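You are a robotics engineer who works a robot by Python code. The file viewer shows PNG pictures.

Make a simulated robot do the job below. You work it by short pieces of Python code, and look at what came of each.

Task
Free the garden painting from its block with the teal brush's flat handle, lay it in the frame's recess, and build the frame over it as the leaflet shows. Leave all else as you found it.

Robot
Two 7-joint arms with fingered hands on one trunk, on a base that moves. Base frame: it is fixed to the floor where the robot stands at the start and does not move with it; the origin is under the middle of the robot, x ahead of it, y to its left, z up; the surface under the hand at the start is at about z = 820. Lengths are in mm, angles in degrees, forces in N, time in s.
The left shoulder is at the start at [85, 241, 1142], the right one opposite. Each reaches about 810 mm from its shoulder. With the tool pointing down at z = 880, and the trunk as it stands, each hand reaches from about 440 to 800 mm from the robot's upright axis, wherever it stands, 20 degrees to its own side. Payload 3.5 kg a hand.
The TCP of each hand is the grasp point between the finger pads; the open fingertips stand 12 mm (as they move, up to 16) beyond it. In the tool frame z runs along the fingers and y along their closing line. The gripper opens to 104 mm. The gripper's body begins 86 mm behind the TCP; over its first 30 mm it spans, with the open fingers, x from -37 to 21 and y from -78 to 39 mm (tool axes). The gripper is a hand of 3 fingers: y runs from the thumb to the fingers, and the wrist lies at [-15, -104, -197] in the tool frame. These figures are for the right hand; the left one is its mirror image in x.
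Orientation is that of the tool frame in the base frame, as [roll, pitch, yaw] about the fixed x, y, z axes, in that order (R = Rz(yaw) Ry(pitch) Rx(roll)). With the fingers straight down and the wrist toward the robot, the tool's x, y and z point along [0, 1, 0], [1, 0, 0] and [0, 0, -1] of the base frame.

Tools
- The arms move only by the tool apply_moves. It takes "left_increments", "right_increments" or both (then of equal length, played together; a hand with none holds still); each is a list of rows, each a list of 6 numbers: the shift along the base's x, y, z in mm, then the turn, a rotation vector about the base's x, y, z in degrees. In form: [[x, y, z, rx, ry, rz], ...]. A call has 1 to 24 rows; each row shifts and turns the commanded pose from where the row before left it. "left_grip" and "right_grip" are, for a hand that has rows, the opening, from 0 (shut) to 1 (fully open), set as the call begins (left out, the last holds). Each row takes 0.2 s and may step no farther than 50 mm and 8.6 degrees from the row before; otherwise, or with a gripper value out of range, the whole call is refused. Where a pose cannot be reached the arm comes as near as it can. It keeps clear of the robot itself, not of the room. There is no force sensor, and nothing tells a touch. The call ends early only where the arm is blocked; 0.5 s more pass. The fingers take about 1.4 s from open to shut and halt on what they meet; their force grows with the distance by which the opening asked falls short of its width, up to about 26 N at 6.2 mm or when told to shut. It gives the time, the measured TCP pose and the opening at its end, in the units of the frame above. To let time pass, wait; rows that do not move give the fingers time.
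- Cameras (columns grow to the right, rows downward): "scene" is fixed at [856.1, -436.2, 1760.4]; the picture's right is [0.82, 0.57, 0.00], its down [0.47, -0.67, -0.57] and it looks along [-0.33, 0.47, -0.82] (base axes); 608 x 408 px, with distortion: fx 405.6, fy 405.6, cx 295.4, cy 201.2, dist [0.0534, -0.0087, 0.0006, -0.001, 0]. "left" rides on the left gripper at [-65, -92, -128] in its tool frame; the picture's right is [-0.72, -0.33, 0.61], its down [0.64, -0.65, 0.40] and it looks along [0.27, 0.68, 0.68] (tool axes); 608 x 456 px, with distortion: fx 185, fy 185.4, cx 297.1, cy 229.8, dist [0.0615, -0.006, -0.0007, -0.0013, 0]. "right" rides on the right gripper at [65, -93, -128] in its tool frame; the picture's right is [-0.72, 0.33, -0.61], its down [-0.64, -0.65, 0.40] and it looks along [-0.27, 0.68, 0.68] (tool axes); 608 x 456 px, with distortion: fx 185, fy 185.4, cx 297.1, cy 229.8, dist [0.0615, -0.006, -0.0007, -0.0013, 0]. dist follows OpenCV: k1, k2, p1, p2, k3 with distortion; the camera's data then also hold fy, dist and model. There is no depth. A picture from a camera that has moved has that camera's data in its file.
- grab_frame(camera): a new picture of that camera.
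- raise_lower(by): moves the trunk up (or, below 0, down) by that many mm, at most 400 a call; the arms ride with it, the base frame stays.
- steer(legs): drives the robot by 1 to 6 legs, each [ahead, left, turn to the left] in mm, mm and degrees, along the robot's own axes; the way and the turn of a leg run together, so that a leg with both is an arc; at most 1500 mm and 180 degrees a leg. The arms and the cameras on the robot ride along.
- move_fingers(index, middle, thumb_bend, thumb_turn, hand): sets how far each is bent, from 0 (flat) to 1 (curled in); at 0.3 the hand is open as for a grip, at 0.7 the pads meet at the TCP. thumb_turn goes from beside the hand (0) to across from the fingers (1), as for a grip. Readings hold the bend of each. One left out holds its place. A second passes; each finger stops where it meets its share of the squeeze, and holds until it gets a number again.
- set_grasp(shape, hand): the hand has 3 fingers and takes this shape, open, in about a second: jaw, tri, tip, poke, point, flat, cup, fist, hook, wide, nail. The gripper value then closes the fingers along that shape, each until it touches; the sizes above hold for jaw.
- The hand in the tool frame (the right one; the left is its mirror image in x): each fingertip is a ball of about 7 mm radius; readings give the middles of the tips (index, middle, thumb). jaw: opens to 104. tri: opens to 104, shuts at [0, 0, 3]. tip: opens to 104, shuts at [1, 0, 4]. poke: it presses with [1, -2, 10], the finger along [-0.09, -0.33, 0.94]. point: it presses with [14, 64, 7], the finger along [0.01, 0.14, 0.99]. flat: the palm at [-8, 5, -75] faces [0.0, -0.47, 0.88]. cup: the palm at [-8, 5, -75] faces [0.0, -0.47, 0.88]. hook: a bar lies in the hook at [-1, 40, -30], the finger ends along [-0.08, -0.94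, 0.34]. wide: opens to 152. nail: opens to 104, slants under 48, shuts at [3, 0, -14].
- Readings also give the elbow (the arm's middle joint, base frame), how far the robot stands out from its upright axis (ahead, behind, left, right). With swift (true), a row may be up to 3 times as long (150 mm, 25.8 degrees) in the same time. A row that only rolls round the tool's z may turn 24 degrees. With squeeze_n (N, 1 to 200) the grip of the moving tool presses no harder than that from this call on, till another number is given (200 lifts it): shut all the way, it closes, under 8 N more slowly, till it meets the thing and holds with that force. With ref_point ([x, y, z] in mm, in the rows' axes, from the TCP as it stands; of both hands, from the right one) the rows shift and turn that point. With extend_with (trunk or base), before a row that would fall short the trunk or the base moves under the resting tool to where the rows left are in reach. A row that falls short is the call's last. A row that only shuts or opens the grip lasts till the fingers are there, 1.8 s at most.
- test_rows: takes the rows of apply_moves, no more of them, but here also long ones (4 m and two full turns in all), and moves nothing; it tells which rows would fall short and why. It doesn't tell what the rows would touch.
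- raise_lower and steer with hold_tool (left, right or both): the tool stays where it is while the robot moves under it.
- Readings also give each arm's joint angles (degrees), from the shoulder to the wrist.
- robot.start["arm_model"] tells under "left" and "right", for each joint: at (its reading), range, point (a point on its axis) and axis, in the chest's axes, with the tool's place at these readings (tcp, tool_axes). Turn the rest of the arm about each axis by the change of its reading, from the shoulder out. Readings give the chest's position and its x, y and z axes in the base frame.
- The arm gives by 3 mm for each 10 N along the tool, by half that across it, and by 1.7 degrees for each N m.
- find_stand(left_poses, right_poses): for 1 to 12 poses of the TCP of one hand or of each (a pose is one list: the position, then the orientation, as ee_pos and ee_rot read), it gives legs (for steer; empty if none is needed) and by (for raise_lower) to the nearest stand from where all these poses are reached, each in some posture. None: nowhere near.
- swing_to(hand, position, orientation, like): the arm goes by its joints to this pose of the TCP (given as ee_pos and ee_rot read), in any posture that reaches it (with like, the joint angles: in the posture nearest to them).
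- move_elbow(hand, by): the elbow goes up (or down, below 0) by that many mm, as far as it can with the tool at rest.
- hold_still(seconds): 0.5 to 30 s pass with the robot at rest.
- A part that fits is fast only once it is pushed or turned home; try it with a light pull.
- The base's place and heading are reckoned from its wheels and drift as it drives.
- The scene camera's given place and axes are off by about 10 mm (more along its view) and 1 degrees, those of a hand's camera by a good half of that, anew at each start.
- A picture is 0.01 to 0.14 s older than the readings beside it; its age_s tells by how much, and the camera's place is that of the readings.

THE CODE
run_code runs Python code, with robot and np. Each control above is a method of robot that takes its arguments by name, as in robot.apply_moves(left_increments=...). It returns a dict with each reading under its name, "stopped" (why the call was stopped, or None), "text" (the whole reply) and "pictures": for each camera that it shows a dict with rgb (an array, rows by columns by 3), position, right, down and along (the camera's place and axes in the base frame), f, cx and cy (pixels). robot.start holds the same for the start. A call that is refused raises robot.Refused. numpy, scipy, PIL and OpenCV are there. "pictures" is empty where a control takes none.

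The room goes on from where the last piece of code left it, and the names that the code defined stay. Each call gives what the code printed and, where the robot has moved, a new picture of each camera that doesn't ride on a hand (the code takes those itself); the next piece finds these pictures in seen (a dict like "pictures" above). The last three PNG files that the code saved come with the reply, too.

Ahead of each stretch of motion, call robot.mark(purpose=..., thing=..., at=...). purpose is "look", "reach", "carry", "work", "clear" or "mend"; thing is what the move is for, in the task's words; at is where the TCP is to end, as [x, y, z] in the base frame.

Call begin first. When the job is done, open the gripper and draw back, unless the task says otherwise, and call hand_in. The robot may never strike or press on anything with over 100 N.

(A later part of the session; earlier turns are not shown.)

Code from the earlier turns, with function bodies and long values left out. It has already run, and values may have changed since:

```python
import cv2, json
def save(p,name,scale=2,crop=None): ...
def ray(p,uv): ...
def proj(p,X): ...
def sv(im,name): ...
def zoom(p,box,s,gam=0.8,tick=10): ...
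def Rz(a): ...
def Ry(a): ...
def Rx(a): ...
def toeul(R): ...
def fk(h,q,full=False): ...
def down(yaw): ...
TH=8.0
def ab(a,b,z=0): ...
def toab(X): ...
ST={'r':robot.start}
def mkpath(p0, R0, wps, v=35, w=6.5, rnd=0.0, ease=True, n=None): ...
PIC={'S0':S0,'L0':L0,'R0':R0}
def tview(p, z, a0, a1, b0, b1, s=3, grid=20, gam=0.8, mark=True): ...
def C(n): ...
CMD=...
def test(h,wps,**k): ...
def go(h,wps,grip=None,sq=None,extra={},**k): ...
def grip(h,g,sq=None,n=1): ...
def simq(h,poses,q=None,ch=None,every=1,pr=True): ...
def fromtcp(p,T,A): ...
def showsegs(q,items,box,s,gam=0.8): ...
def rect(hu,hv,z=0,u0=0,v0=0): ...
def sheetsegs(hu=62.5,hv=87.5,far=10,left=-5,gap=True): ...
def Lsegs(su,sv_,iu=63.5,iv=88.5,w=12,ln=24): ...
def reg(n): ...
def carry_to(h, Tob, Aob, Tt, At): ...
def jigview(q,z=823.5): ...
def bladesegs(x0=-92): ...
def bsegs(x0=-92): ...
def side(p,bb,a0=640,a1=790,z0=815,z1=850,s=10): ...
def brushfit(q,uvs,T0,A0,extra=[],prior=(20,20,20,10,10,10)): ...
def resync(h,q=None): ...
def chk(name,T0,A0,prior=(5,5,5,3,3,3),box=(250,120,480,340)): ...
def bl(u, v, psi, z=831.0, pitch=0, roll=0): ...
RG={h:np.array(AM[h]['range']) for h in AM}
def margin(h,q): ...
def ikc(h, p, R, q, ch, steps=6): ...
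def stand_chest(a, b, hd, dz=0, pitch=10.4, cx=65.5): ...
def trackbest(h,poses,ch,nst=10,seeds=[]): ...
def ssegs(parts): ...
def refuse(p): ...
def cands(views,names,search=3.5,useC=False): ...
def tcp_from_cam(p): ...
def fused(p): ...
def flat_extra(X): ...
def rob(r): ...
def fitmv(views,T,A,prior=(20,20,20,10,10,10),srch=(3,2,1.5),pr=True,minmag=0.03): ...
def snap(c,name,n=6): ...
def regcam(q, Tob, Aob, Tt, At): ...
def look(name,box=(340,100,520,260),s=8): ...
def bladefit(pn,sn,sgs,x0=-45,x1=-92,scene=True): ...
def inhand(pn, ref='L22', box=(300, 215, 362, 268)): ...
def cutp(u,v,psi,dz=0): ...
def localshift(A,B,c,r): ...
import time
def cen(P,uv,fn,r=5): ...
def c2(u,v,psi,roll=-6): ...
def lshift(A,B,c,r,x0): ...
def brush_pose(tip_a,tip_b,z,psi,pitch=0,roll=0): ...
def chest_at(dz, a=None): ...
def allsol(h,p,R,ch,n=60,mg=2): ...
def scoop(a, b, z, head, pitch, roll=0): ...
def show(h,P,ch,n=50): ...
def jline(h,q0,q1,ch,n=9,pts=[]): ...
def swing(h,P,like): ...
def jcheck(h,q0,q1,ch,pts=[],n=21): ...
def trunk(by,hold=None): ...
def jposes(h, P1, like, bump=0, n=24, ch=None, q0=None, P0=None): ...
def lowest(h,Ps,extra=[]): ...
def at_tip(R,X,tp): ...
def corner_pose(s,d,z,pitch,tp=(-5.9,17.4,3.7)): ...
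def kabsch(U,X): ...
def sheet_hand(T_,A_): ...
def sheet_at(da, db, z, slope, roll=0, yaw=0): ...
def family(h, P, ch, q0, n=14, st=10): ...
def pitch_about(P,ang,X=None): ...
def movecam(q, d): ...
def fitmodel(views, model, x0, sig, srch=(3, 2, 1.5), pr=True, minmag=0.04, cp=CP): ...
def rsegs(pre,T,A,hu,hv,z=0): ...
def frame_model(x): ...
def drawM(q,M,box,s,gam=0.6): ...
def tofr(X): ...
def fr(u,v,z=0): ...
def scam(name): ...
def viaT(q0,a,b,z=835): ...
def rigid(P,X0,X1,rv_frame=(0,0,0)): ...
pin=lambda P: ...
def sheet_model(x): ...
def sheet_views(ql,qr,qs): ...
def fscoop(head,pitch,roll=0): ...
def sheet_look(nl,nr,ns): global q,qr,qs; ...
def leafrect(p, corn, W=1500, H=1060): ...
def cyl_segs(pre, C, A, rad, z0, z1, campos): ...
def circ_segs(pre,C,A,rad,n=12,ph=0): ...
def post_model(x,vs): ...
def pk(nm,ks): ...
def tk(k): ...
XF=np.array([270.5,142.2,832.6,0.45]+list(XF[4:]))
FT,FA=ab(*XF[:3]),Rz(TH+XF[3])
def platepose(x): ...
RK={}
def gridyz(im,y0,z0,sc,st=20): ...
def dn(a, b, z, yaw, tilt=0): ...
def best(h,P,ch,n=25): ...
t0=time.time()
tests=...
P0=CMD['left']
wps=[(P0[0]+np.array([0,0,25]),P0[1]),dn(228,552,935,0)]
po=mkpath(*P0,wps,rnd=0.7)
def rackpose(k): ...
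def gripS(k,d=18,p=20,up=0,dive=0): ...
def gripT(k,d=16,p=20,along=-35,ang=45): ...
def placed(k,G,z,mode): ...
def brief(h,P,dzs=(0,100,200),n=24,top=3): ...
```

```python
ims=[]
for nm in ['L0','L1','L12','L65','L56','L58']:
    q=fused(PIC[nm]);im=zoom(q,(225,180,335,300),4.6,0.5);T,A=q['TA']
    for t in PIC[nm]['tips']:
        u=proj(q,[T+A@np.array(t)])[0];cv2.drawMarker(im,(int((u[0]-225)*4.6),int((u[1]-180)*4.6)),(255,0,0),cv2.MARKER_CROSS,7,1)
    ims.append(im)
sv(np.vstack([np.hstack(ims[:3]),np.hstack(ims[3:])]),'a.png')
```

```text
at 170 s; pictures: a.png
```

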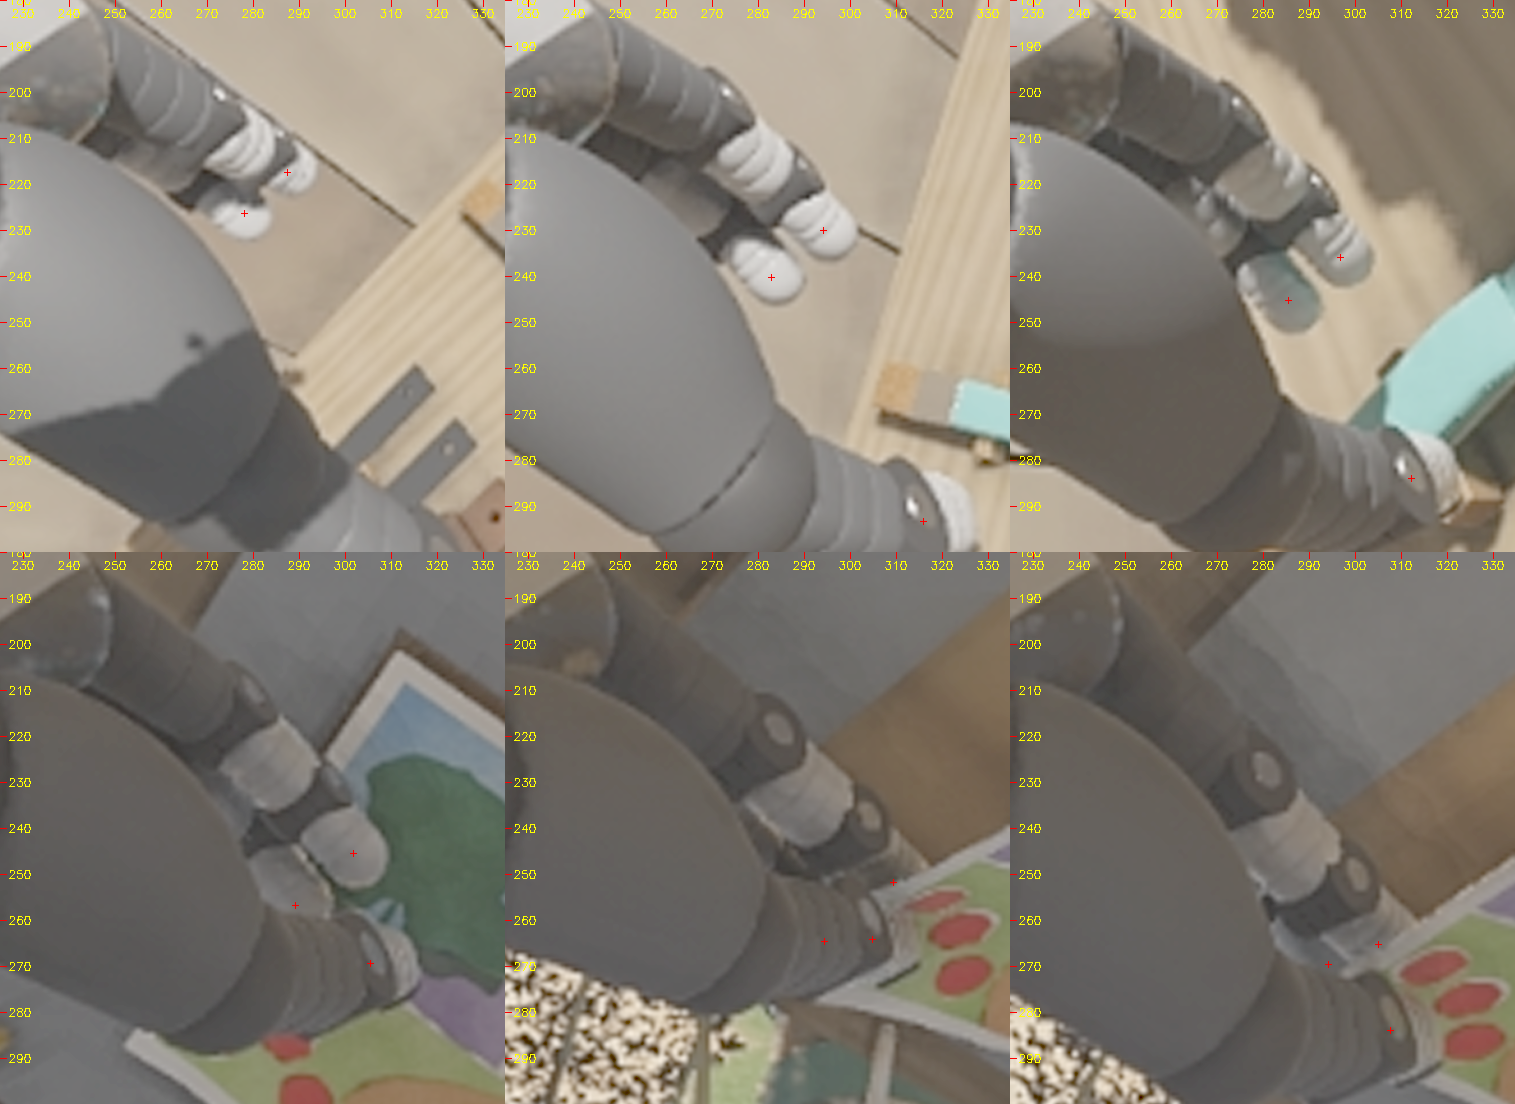

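```python
D_={'L0':((273.5,200.5),(286,209.5)),'L1':((274,201),(289.5,216)),'L12':((275,203),(292.5,220.5)),'L65':((280,210),(298,229.5)),'L56':((284.5,218),(304,237.5)),'L58':((281,227),(300.5,251))}
TD={'L1':(314,290),'L12':(311,282),'L65':(305.5,267.5),'L56':(304.5,259.5),'L58':(307.5,281)}
def onx(nm,uv,x):
    q=fused(PIC[nm]);T,A=q['TA'];o=A.T@(q['position']-T);d=A.T@ray(q,uv)[0];return o+d*(x-o[0])/d[0]
for xo in (-6,-8,-10,-12,-14):
    print('offset',xo)
    for nm,(pp_,dp) in D_.items():
        t=np.array(PIC[nm]['tips'][0]);a=onx(nm,pp_,t[0]*0.6-2.4+xo-3);b=onx(nm,dp,t[0]*0.85-0.9+xo)
        print('  ',nm,'PIP',np.round(a[1:]),'DIP',np.round(b[1:]),'tip',t[1:],'len',np.round([np.linalg.norm((a-b)[1:]),np.linalg.norm((b-t)[1:])],1))
for xo in (-6,-8,-10):
    for nm,uv in TD.items():
        t=np.array(PIC[nm]['tips'][2]);a=onx(nm,uv,t[0]+xo);print('thumb',xo,nm,np.round(a[1:]),t[1:],round(np.linalg.norm((a-t)[1:]),1))
```

```text
offset -6
   L0 PIP [ 48. -32.] DIP [59. -5.] tip [57.2  2.8] len [28.9  8.4]
   L1 PIP [ 47. -32.] DIP [46. -6.] tip [35.1  3.4] len [26.3 14.5]
   L12 PIP [ 45. -31.] DIP [41. -3.] tip [26.6  3.9] len [28.8 16.1]
   L65 PIP [ 35. -28.] DIP [27. -1.] tip [11.8  3.3] len [28. 16.]
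   L56 PIP [ 18. -32.] DIP [10. -6.] tip [0.6 4. ] len [27.3 13.4]
   L58 PIP [  6. -37.] DIP [ -7. -14.] tip [-13.3  -3.6] len [26.4 12.5]
offset -8
   L0 PIP [ 42. -36.] DIP [ 53. -10.] tip [57.2  2.8] len [28.1 14. ]
   L1 PIP [ 40. -37.] DIP [ 40. -11.] tip [35.1  3.4] len [25.5 15.4]
   L12 PIP [ 38. -36.] DIP [35. -8.] tip [26.6  3.9] len [27.8 14.8]
   L65 PIP [ 29. -33.] DIP [22. -7.] tip [11.8  3.3] len [27.  14.2]
   L56 PIP [ 12. -36.] DIP [  5. -11.] tip [0.6 4. ] len [26.2 15.9]
   L58 PIP [  2. -41.] DIP [-10. -19.] tip [-13.3  -3.6] len [25.4 15.4]
offset -10
   L0 PIP [ 35. -41.] DIP [ 46. -16.] tip [57.2  2.8] len [27.3 21.5]
   L1 PIP [ 34. -41.] DIP [ 34. -16.] tip [35.1  3.4] len [24.6 19.7]
   L12 PIP [ 32. -40.] DIP [ 30. -13.] tip [26.6  3.9] len [26.8 17.4]
   L65 PIP [ 23. -37.] DIP [ 16. -12.] tip [11.8  3.3] len [26.  16.1]
   L56 PIP [  7. -41.] DIP [ -0. -17.] tip [0.6 4. ] len [25.1 20.9]
   L58 PIP [ -3. -45.] DIP [-14. -23.] tip [-13.3  -3.6] len [24.4 19.7]
offset -12
   L0 PIP [ 29. -45.] DIP [ 39. -21.] tip [57.2  2.8] len [26.6 29.4]
   L1 PIP [ 27. -45.] DIP [ 28. -21.] tip [35.1  3.4] len [23.8 25.9]
   L12 PIP [ 25. -44.] DIP [ 24. -18.] tip [26.6  3.9] len [25.9 22.5]
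   L65 PIP [ 17. -42.] DIP [ 11. -17.] tip [11.8  3.3] len [25.  20.8]
   L56 PIP [  1. -46.] DIP [ -5. -22.] tip [0.6 4. ] len [24. 27.]
   L58 PIP [ -8. -49.] DIP [-18. -28.] tip [-13.3  -3.6] len [23.5 24.7]
offset -14
   L0 PIP [ 22. -49.] DIP [ 33. -26.] tip [57.2  2.8] len [25.8 37.6]
   L1 PIP [ 21. -50.] DIP [ 22. -27.] tip [35.1  3.4] len [23.  32.8]
   L12 PIP [ 19. -49.] DIP [ 18. -24.] tip [26.6  3.9] len [25.  28.9]
   L65 PIP [ 11. -46.] DIP [  6. -23.] tip [11.8  3.3] len [24.  26.8]
   L56 PIP [ -4. -50.] DIP [-10. -28.] tip [0.6 4. ] len [22.9 33.7]
   L58 PIP [-12. -53.] DIP [-22. -32.] tip [-13.3  -3.6] len [22.5 30.1]
thumb -6 L1 [-40. -11.] [-36.2   3. ] 14.4
thumb -6 L12 [-34. -11.] [-27.8   2.9] 15.0
thumb -6 L65 [-19.  -9.] [-12.8   2.5] 13.3
thumb -6 L56 [-10.  -7.] [-7.3  3.6] 10.7
thumb -6 L58 [-29.  -8.] [-25.3   2.8] 11.0
thumb -8 L1 [-42. -15.] [-36.2   3. ] 19.1
thumb -8 L12 [-36. -15.] [-27.8   2.9] 20.0
thumb -8 L65 [-22. -14.] [-12.8   2.5] 18.6
thumb -8 L56 [-14. -11.] [-7.3  3.6] 16.2
thumb -8 L58 [-31. -12.] [-25.3   2.8] 15.8
thumb -10 L1 [-44. -19.] [-36.2   3. ] 23.9
thumb -10 L12 [-38. -20.] [-27.8   2.9] 25.0
thumb -10 L65 [-25. -18.] [-12.8   2.5] 24.0
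thumb -10 L56 [-17. -16.] [-7.3  3.6] 21.9
thumb -10 L58 [-34. -16.] [-25.3   2.8] 20.6
at 170 s; pictures: none, as the robot has not moved
```

```python
def gripR(k,d=16,p=20,along=0,ang=30):
    C,A=rackpose(k);el,ef,eu=A.T
    z=-el*np.sin(np.radians(ang))-eu*np.cos(np.radians(ang));y=ef;R=np.stack([np.cross(y,z),y,z],1)@Rx(-p)
    return C+el*along+eu*(110-d),R
def sols(h,P,dz,n=24,top=4):
    ch=chest_at(dz);b_=best(h,P,ch,n)
    if b_ is None: print('   ',dz,'none');return
    for i in np.argsort(b_[1])[::-1][:top]:
        q=b_[0][i];T,A,pp,ax=fk(h,q,True);print('   ',dz,np.round(q).astype(int).tolist(),'m%d'%b_[1][i],'elb',np.round(toab(ch[0]+ch[1]@pp[3])))
for ang in (15,30,45):
  for k in ('pane',):
    G=gripR(k,ang=ang);W=G[0]+G[1]@np.array([-15,-104,-197]);print(ang,k,'pick',np.round(toab(G[0])),'wrist',np.round(toab(W)))
    for dz in (0,100): sols('right',G,dz,top=3)
    Pp=placed(k,G,872,'T');W=Pp[0]+Pp[1]@np.array([-15,-104,-197]);print(' place',np.round(toab(Pp[0])),'wrist',np.round(toab(W)),'cam',np.round(toab(Pp[0]+Pp[1]@np.array([65,-93,-128]))))
    for dz in (0,100): sols('right',Pp,dz,top=3)
```

```text
15 pane pick [ 638. -287. 1033.] wrist [ 513. -413. 1169.]
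    0 [73, 35, -32, 77, 78, -65, -7] m50 elb [ 264. -442. 1044.]
    0 [105, 48, -92, 77, 117, -36, -12] m46 elb [ 242. -484. 1157.]
    0 [71, -5, 27, 77, 25, -100, -34] m15 elb [ 325. -274. 1016.]
    100 [65, 33, -43, 63, 87, -51, -22] m55 elb [ 236. -425. 1128.]
    100 [60, 26, -26, 63, 75, -60, -23] m49 elb [ 241. -400. 1104.]
    100 [92, 41, -99, 63, -41, 28, 143] m28 elb [ 241. -453. 1224.]
 place [364. 143. 872.] wrist [ 505.   91. 1037.] cam [ 466.  184. 1003.]
    0 none
    100 none
30 pane pick [ 638. -287. 1033.] wrist [ 530. -444. 1151.]
    0 [70, 27, -18, 67, 79, -74, -8] m41 elb [ 279. -413. 1028.]
    0 [94, 45, -77, 67, 125, -46, -15] m38 elb [ 253. -475. 1123.]
    0 [112, 45, -110, 67, -22, 37, 149] m23 elb [ 252. -473. 1180.]
    100 [70, 31, -47, 48, 107, -55, -28] m45 elb [ 251. -415. 1144.]
    100 [62, 12, 5, 48, 60, -76, -31] m35 elb [ 270. -348. 1105.]
    100 [84, 36, -86, 48, -36, 44, 141] m30 elb [ 253. -434. 1193.]
 place [364. 143. 872.] wrist [ 487.   56. 1037.] cam [ 474.  156. 1003.]
    0 [89, -16, -96, 54, 116, -81, 88] m6 elb [ 339. -177. 1083.]
    0 [71, -19, -65, 54, -100, 100, -90] m3 elb [ 312. -161. 1016.]
    0 [103, -21, -122, 54, -32, 70, -103] m2 elb [ 339. -158. 1141.]
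    100 none
45 pane pick [ 638. -287. 1033.] wrist [ 544. -469. 1124.]
    0 [74, 31, -30, 56, 100, -69, -8] m46 elb [ 277. -428. 1048.]
    0 [113, 40, -122, 56, 6, 47, 140] m24 elb [ 270. -456. 1180.]
    0 [98, 43, -88, 56, -29, 50, 156] m15 elb [ 264. -465. 1130.]
    100 [74, 10, 29, 22, -134, 80, 142] m19 elb [ 292. -350. 1158.]
    100 [78, 24, -59, 21, -48, 65, 142] m19 elb [ 281. -382. 1170.]
    100 [89, 23, -125, 21, 19, 62, 129] m19 elb [ 287. -381. 1195.]
 place [364. 143. 872.] wrist [ 461.   27. 1037.] cam [ 473.  127. 1003.]
    0 [67, -11, -66, 71, -101, 93, -69] m12 elb [ 309. -204.  991.]
    0 [55, -18, -48, 71, 58, -107, 105] m4 elb [ 274. -164.  955.]
    100 [71, -15, -96, 46, 107, -71, 90] m8 elb [ 290. -178. 1122.]
    100 [72, -15, -99, 46, -70, 70, -90] m8 elb [ 292. -178. 1127.]
    100 [63, -15, -79, 46, 88, -79, 91] m7 elb [ 276. -175. 1096.]
at 170 s; pictures: none, as the robot has not moved
```

```python
P0=CMD['left']
wps=[(P0[0]+ab(6,10,22),P0[1]),(ab(300,330,925),P0[1]),dn(290,490,935,45,-15),dn(228,552,935,0)]
po=mkpath(*P0,wps,rnd=1.5);simq('left',po,every=3)
test('left',wps,rnd=1.5)
# the carry, at trunk 0
ch=chest_at(0);q=np.array([41,130,-109,115,-119,-25,-153.])
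for mid in ([dn(350,560,900,10),dn(560,380,900,10)],[dn(400,500,900,0)],[dn(400,520,900,20),dn(560,300,900,15)]):
    po=mkpath(*dn(228,552,880,0),mid+[dn(658,34.5,880,0)],rnd=2);qq=q.copy();print('--')
    for i,(p_,R_) in enumerate(po):
        qq,e=ikc('left',p_,R_,qq,ch,6)
        if i%3==0 or i==len(po)-1: print(np.round(toab(p_)),np.round(qq).astype(int),round(e,3))
```

```text
0 [289. 209. 887.] [ -52  135    9  141 -125   37    0] 0.039 elb [ 313.  413. 1331.]
3 [297. 298. 917.] [ -29  136  -22  140 -120   21  -19] 0.0 elb [ 259.  425. 1401.]
6 [297. 385. 928.] [ -21  139  -39  136 -129   15  -31] 0.0 elb [ 233.  424. 1426.]
9 [291. 463. 933.] [  -8  133  -54  132 -150   20  -40] 0.0 elb [ 180.  456. 1423.]
12 [273. 507. 935.] [  22  128  -78  130 -161   19  -64] 0.0 elb [  85.  490. 1400.]
15 [247. 533. 935.] [  47  131 -100  124 -161    5  -96] 0.0 elb [   4.  492. 1371.]
18 [228. 552. 935.] [  53  133 -108  116 -161  -11 -114] 0.0 elb [ -18.  489. 1361.]
19 every row is in reach
--
[243. 553. 882.] [  29  137  -99  119 -120  -29 -144] 0.0
[334. 549. 896.] [  32  134  -81  119 -122   -9 -127] 0.001
[417. 503. 900.] [  45  122  -69  121 -112   20 -134] 0.0
[493. 437. 900.] [  47  105  -54  119 -120   43 -125] 0.0
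[557. 363. 899.] [  64   83  -60  114 -126   63 -124] 0.0
[591. 270. 894.] [  94   68  -92  112 -129   66 -112] 0.0
[619. 173. 888.] [ 100   50 -101  104 -129   67 -103] 0.0
[646.  77. 882.] [ 101   33 -102   90 -127   67 -101] 0.0
[658.  35. 880.] [ 100   25 -102   82 -126   66 -103] 0.0
--
[243. 548. 882.] [  31  138  -99  119 -123  -27 -143] 0.001
[337. 519. 893.] [  31  134  -80  122 -125  -10 -130] 0.0
[416. 464. 898.] [  34  125  -63  124 -115   12 -134] 0.0
[468. 377. 895.] [  52  104  -60  129 -124   44 -125] 0.0
[519. 286. 891.] [  74   81  -73  127 -131   65 -118] 0.0
[569. 195. 887.] [  96   60  -96  117 -132   69 -106] 0.0
[619. 104. 883.] [ 101   40 -103  100 -129   67 -100] 0.0
[658.  35. 880.] [ 102   24 -104   82 -124   65 -102] 0.0
--
[243. 549. 882.] [  32  138 -100  120 -121  -26 -144] 0.001
[337. 531. 893.] [  46  133  -84  124 -120    6 -131] 0.001
[420. 486. 899.] [  67  118  -79  126 -123   40 -122] 0.0
[482. 408. 900.] [  53  101  -58  127 -128   55 -110] 0.001
[540. 324. 900.] [  72   80  -68  122 -132   73 -109] 0.001
[584. 234. 895.] [  98   62  -97  114 -131   73 -100] 0.0
[619. 139. 888.] [ 102   44 -102  102 -129   70  -97] 0.0
[653.  49. 881.] [ 101   27 -104   86 -125   66 -101] 0.0
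[658.  35. 880.] [ 101   24 -103   82 -125   65 -102] 0.0
at 170 s; pictures: scene
```

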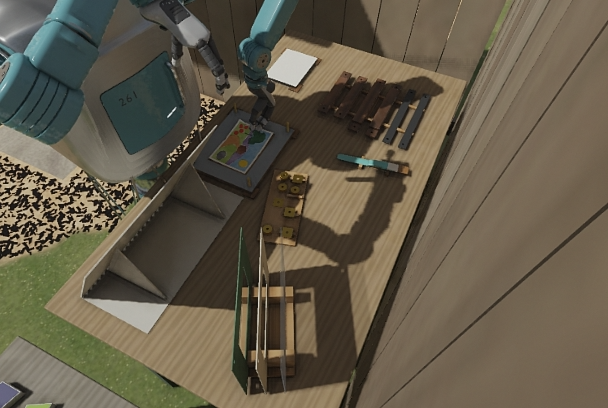

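```python
robot.mark(purpose='reach',thing='block',at=[float(x) for x in ab(228,552,829)])
r=go('left',wps,rnd=1.5,grip=0.4)
r=robot.move_fingers(hand='left',index=0.5,middle=0.5,thumb_bend=0.86);ST['r']=r;print(r['left_fingertips'],r['left_bend'])
p=snap('left','L66',4);save(p,'a.png',2.5)
sv(zoom(fused(p),(225,180,335,300),7,0.6),'b.png')
```

```text
t 174.2 stopped None base [-1.9, -2.5, 0.1] chest [36.5, -0.4, 1244.6]
  left [148.1, 577.7, 934.1] [179.7, -0.2, 98.2] w 41.3 q [55.0, 133.0, -108.9, 116.4, -165.0, -10.7, -110.8] elb [-92.8, 478.5, 1355.8]
  ab [227.1 551.5 934.1] err [-0.9 -0.5 -0.9] [ 0.2 -0.3  0.2]
[[-6.4, 33.0, 4.2], [10.4, 33.6, 4.5], [-6.8, 20.3, -13.5]] [0.5, 0.5, 0.84, 1.0]
at 175 s; pictures: scene, a.png, b.png
```

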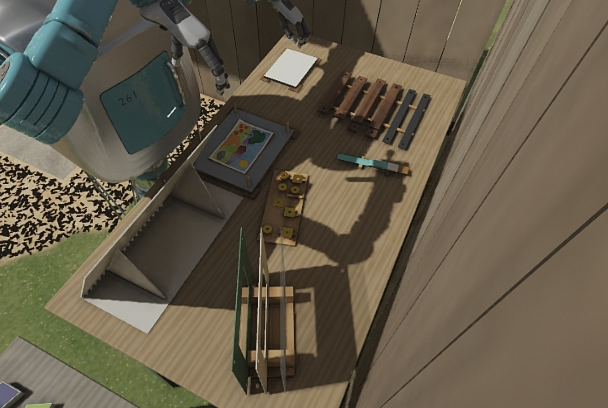

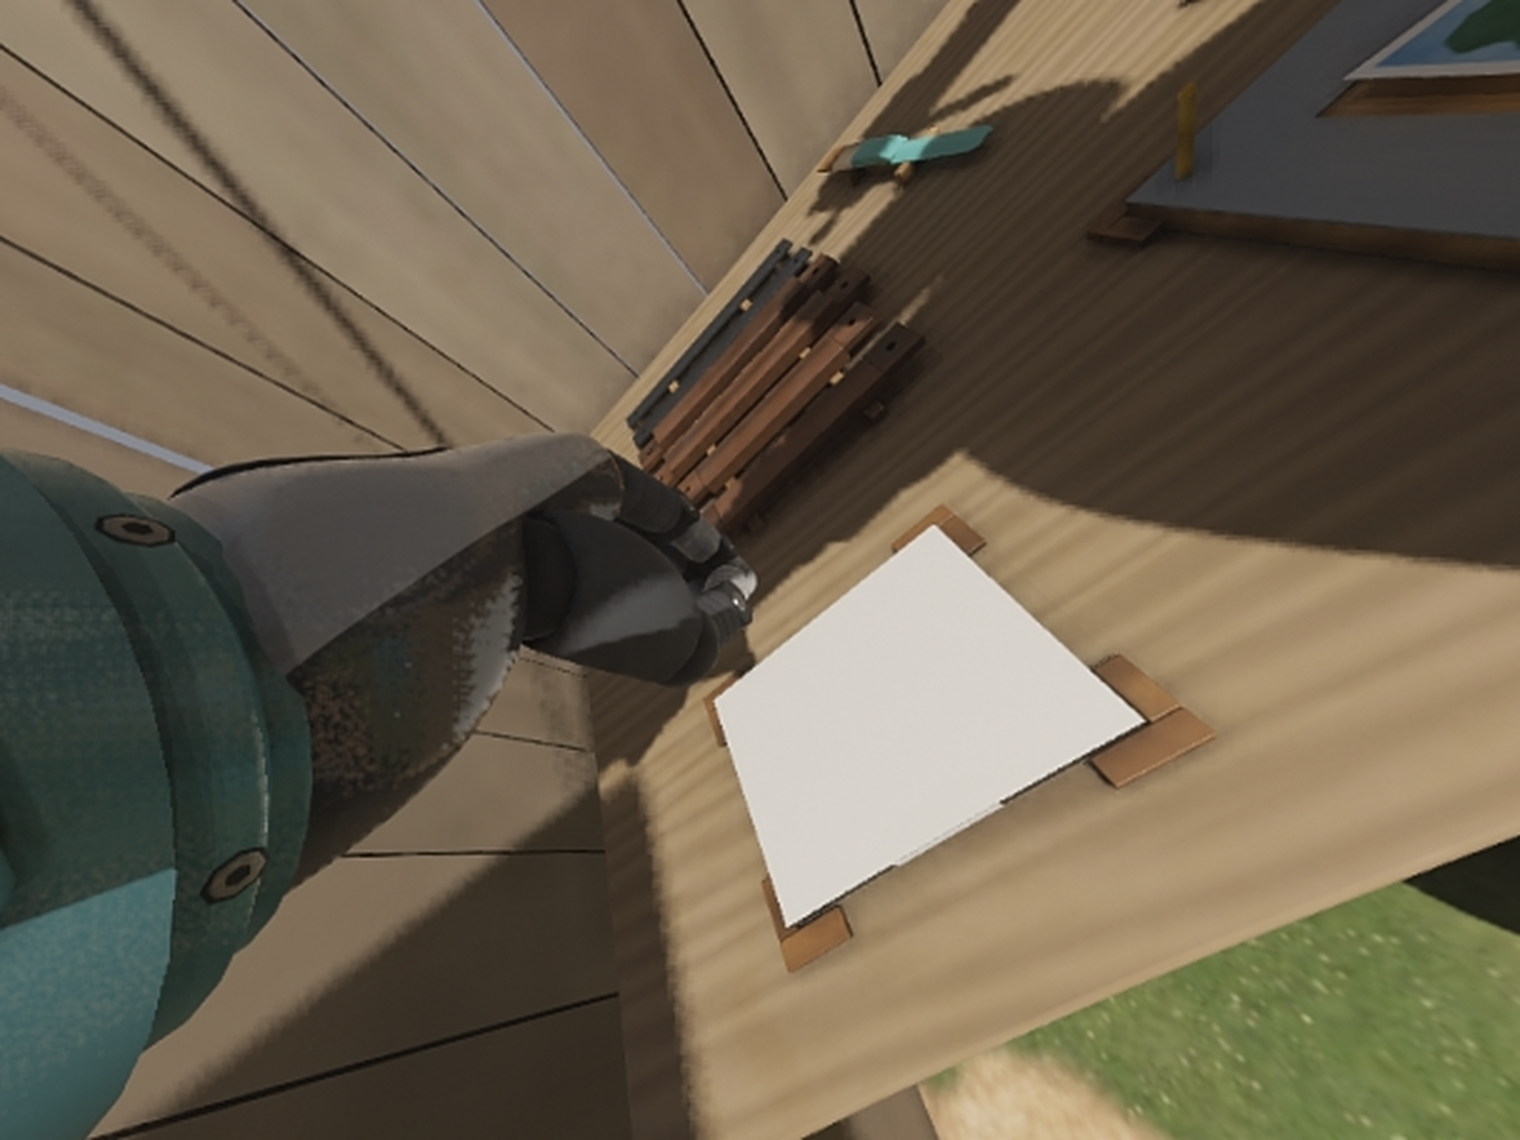

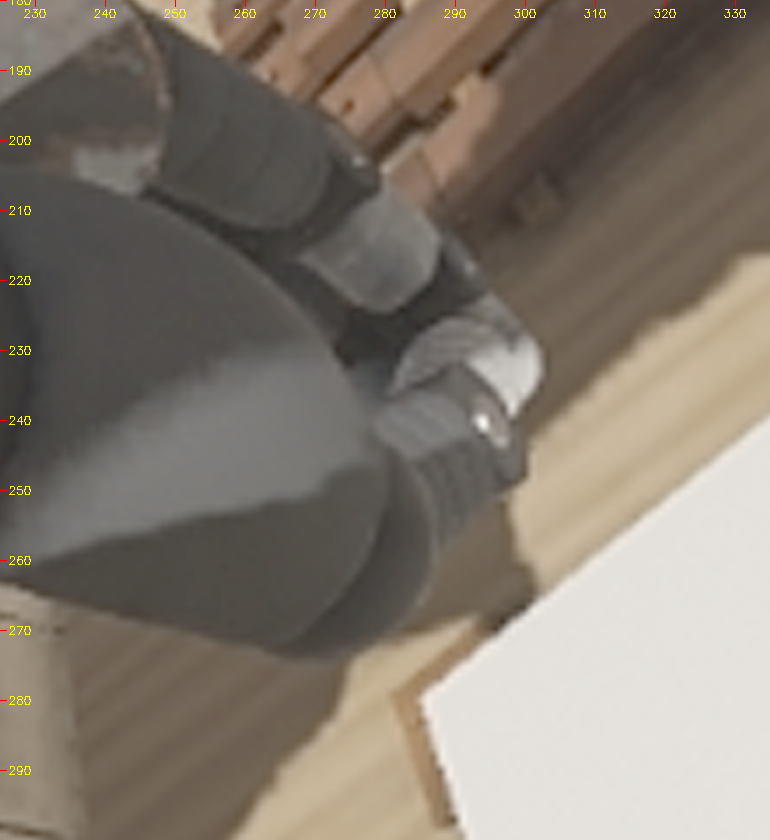

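```python
q=fused(PIC['L66'])
bm=lambda x:rsegs('b',ab(x[0],x[1],x[2]),Rz(TH+x[3]),x[4],x[5])
xb,cs=fitmodel([(q,[('bN',0.05,0.95),('bF',0.05,0.6),('bR',0.05,0.95),('bL',0.05,0.95)],4,0.4)],bm,[228,552,832.3,0,62.5,87.5],[4,4,1,2,0.3,0.3])
r=robot.set_grasp(shape='wide',hand='left');ST['r']=r;print(r['left_grip_width'],r['left_fingertips'])
```

```text
x [227.86, 552.81, 831.92, -0.12, 62.49, 87.41]
sd [0.89, 0.9, 0.73, 0.17, 0.2, 0.23]
    left [0.01, -0.02, 0.19, 0.01, -0.0, -0.0] [0.0, 0.01, 0.01, -0.03]
147.1 [[-5.5, 81.0, -12.8], [11.1, 78.0, -9.1], [0.2, -81.2, -11.7]]
at 176 s; pictures: scene
```

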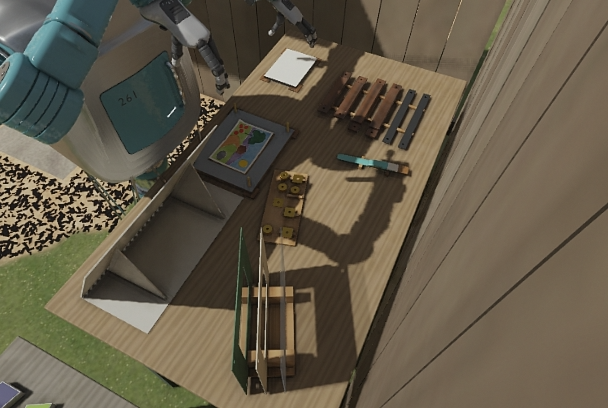

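```python
trunk(-100)
go('left',[dn(228,552.5,828.5,0)],grip=0.93,sq=12)
print(ST['r']['left_fingertips'])
grip('left',0.0,12)
p=snap('left','L67',3);save(p,'a.png',2)
wps=[dn(228,552.5,880,0),dn(400,500,900,0),dn(658,34.5,875,0)]
test('left',wps,rnd=1.0)
```

```text
t 178.0 stopped None base [-2.0, -2.5, 0.1] chest [64.6, 0.5, 1147.3]
  left [148.4, 577.6, 835.0] [-179.8, 0.0, 97.9] w 151.9 q [53.0, 133.8, -110.9, 115.6, -143.3, -17.2, -132.8] elb [-49.1, 478.2, 1277.0]
  right [346.2, -2.0, 1159.8] [-179.9, 0.1, 90.0] w 103.6 q [126.8, 9.7, -65.0, 118.2, 91.6, -115.3, 106.5] elb [350.3, -266.0, 1287.2]
  ab [227.3 551.3 835. ] err [-0.7 -0.7  0. ] [ 0.   0.2 -0.1]
  ab [ 342.6  -50.2 1159.8] err [-0.8  1.3  1.7] [-0.18  0.13  0.  ]
t 178.8 stopped None base [-1.9, -2.5, 0.1] chest [65.1, 0.3, 1147.1]
  left [148.4, 577.1, 827.0] [-179.8, 0.1, 97.8] w 144.0 q [54.6, 132.9, -112.3, 115.0, -143.3, -16.7, -133.6] elb [-52.7, 479.9, 1268.3]
  ab [227.3 550.8 827. ] err [-0.7 -1.7 -1.5] [-0.1  0.2 -0.2]
[[-5.4, 76.2, -8.7], [11.3, 76.7, -8.6], [-0.1, -77.6, -9.8]]
t 180.6 stopped None base [-1.9, -2.5, 0.1] chest [65.8, -0.6, 1147.1]
  left [149.1, 579.3, 828.9] [-179.8, 0.1, 97.8] w 121.8 q [54.4, 132.9, -112.1, 114.9, -143.3, -16.9, -133.5] elb [-52.8, 478.8, 1267.1]
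  ab [228.3 552.9 828.9] err [0.3 0.4 0.4] [-0.1  0.2 -0.2]
  tips [[-6.3, 65.5, -2.2], [10.9, 65.9, -0.1], [0.2, -69.3, -4.4]] bend [0.27, 0.26, 0.0, 0.99]
24 every row is in reach
at 181 s; pictures: scene, a.png
```

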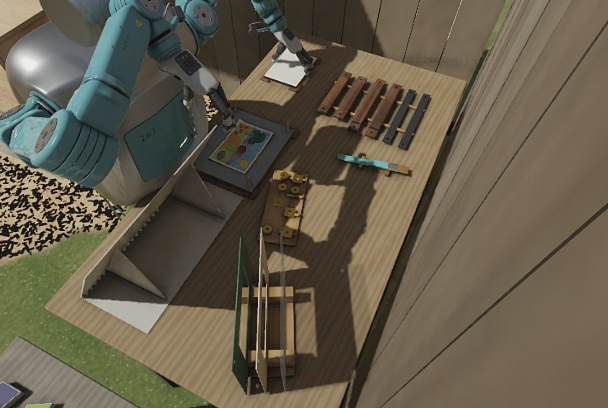

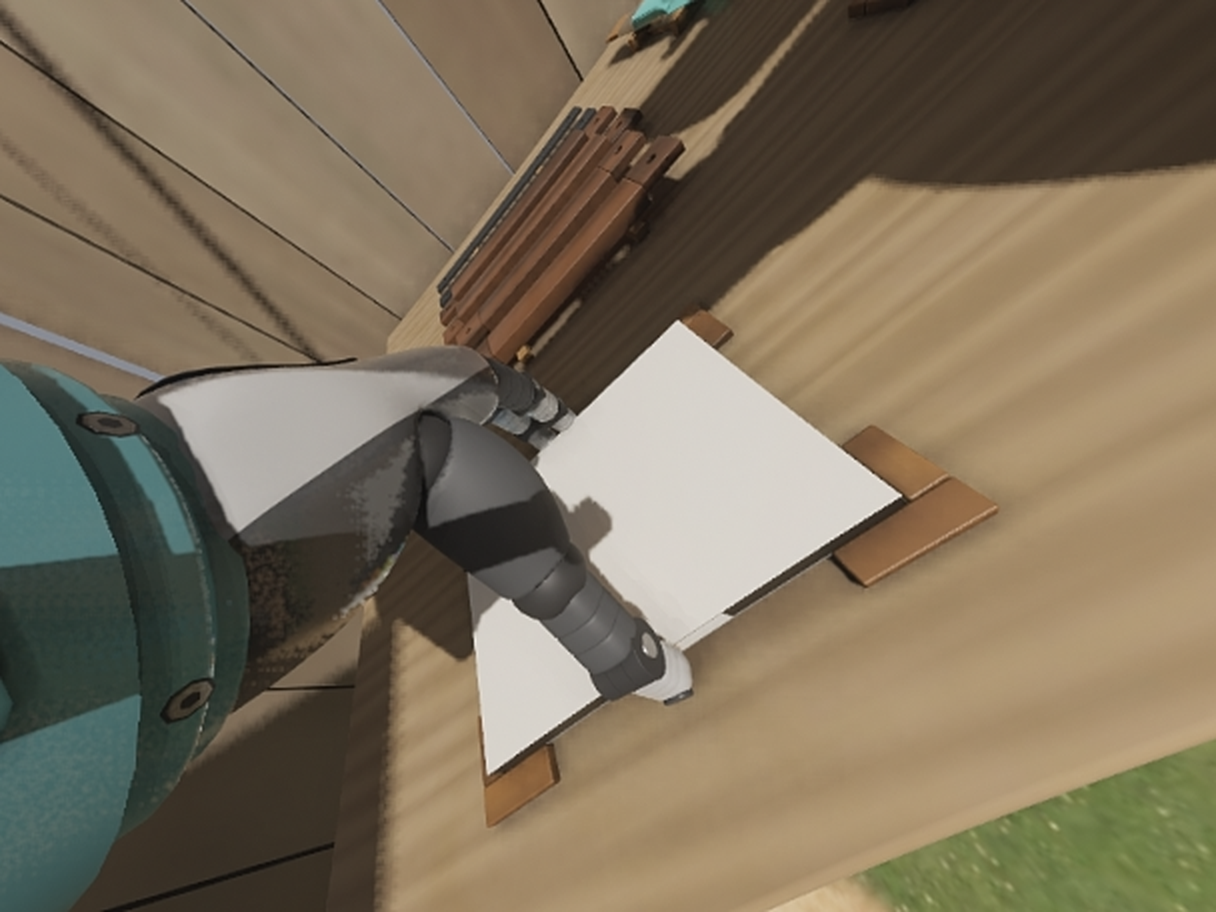

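```python
robot.mark(purpose='carry',thing='block',at=[float(x) for x in ab(658,34.5,830)])
go('left',[dn(228,552.5,850,0),dn(240,550,885,0)],v=20,rnd=0.5)
print(ST['r']['left_fingertips'])
p=snap('left','L68',3);q=fused(p);save(p,'a.png',2)
def blk(x):
    T,A=q['TA'];return rsegs('b',T+ab(x[0],x[1],x[2]),Rz(TH+x[3])@Ry(x[4])@Rx(x[5]),62.5,87.5)
xb,cs=fitmodel([(q,[('bN',0.05,0.35),('bN',0.75,0.95),('bF',0.05,0.4),('bR',0.05,0.95),('bL',0.05,0.4)],4,0.4)],blk,[0,0,3,0,2,0],[3,3,3,2,4,4],srch=(6,4,2),cp={'left':(0.01,0.01)})
sv(drawM(q,blk(xb),(220,140,470,410),4),'b.png')
```

```text
t 182.1 stopped None base [-1.9, -2.5, 0.1] chest [65.8, -0.3, 1147.0]
  left [160.9, 577.3, 883.2] [-179.7, 0.1, 97.8] w 121.2 q [40.5, 139.2, -101.2, 119.1, -139.1, -21.9, -130.0] elb [-23.2, 460.9, 1317.1]
  ab [239.7 549.3 883.2] err [-0.3 -0.7 -1.8] [-0.1  0.3 -0.2]
[[-5.8, 65.2, -1.8], [10.9, 65.9, -0.1], [0.2, -69.3, -4.4]]
x [-1.46, 0.76, 1.53, -0.05, -0.02, 0.83]
sd [0.33, 0.35, 0.44, 0.21, 0.64, 0.77]
    left [0.0, -0.0, 0.0, 0.0, -0.0, -0.0] [0.03, -0.04, -0.02, -0.01, 0.05]
at 182 s; pictures: scene, a.png, b.png
```

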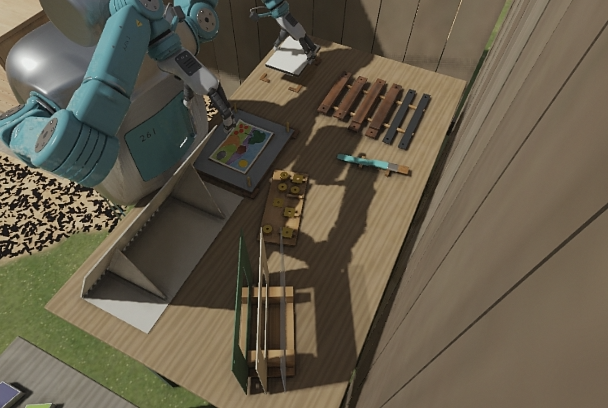

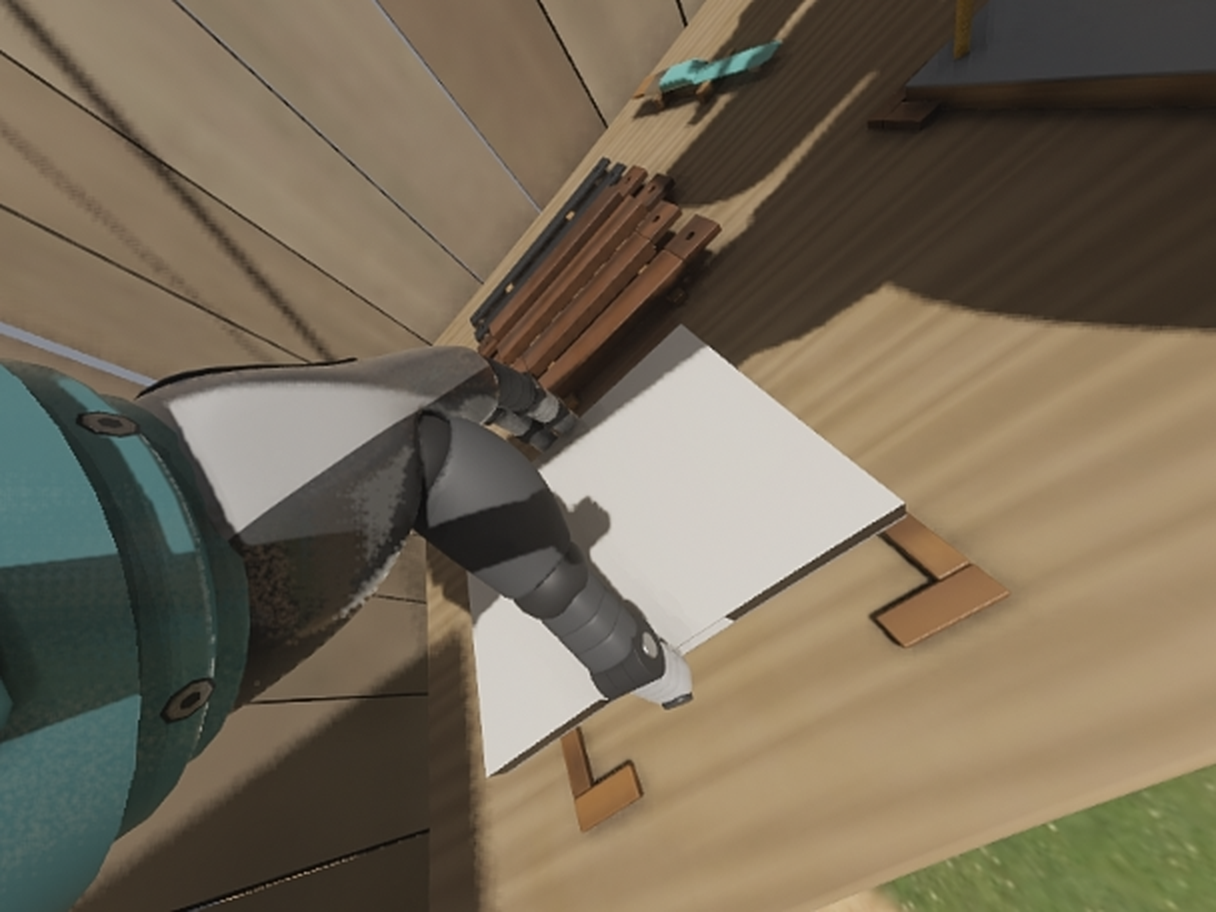

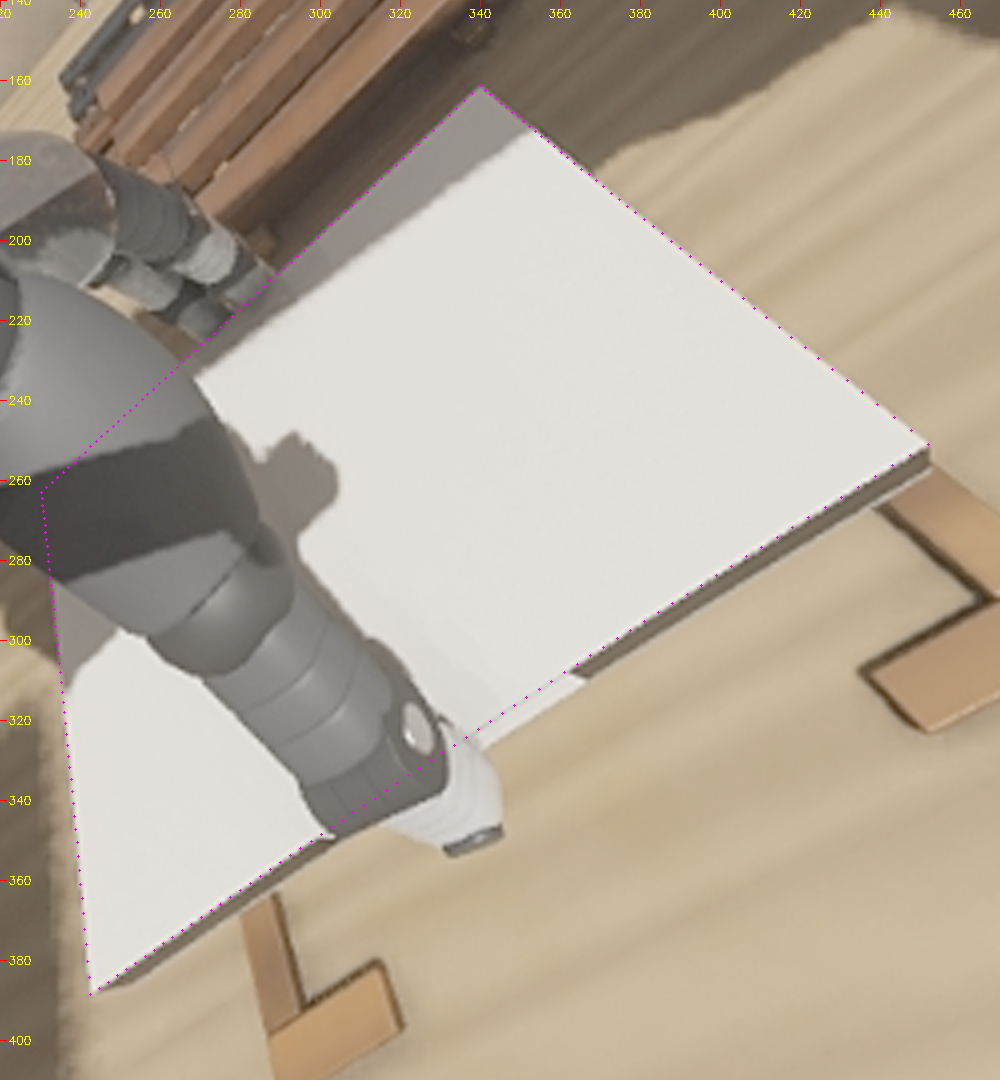

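```python
wps=[dn(400,500,905,0),dn(659,35,880,0),dn(659,35,845,0)]
t=test('left',wps,rnd=1.0)
if 'every row' in t['text']:
    go('left',wps,rnd=1.0)
    p=snap('left','L69',3);save(p,'a.png',2);print(ST['r']['left_fingertips'])
```

```text
23 every row is in reach
t 187.3 stopped None base [-1.9, -2.5, 0.1] chest [65.7, -0.5, 1146.8]
  left [647.7, 123.6, 844.4] [179.9, -0.2, 97.8] w 64.4 q [71.7, 20.5, -63.7, 79.8, -151.1, 79.2, -121.0] elb [347.5, 321.9, 1013.9]
  ab [658.6  32.3 844.4] err [-0.4 -2.7 -0.6] [ 0.2 -0.1 -0.2]
[[-6.8, 29.0, 4.6], [11.1, 32.6, 3.7], [-0.5, -46.5, 4.4]]
at 188 s; pictures: scene, a.png
```

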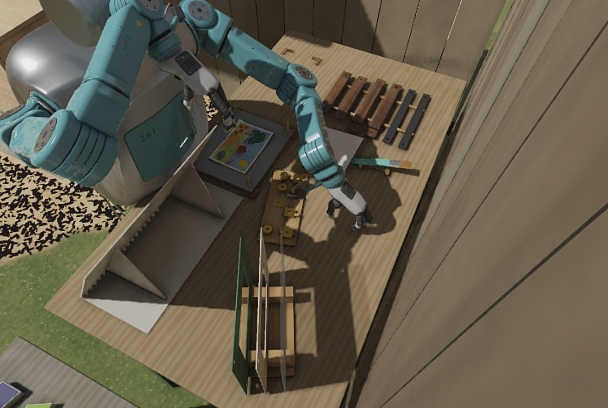

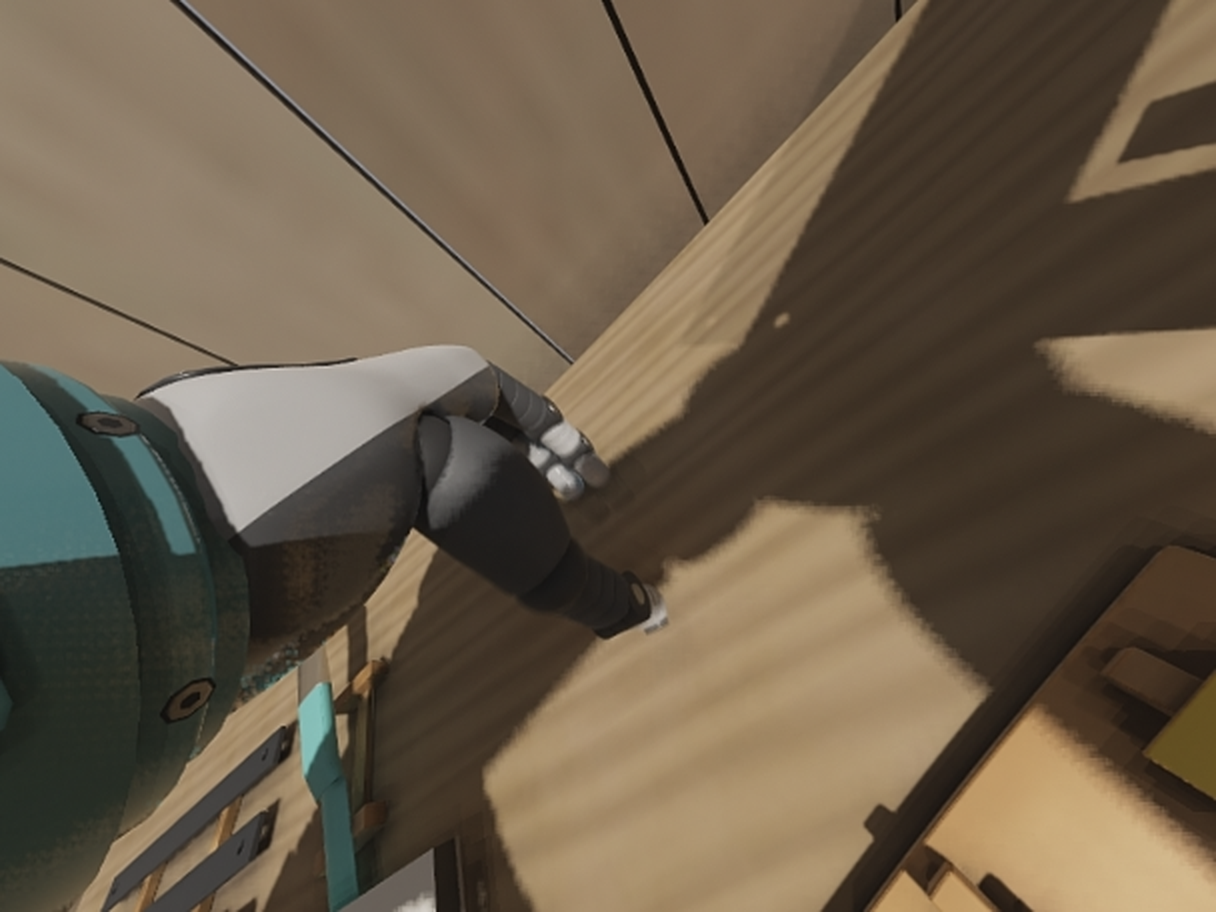

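```python
s=snap('scene','S34',4);pr_=snap('right','R12',4)
sv(np.hstack([tview(scam('S33'),830,340,760,-100,640,1.1,40),tview(scam('S34'),830,340,760,-100,640,1.1,40)]),'a.png')
save(pr_,'b.png',4,crop=(0,0,300,300))
sv(zoom(scam('S34'),(260,60,440,250),6,0.7),'c.png')
```

```text
at 189 s; pictures: a.png, b.png, c.png
```

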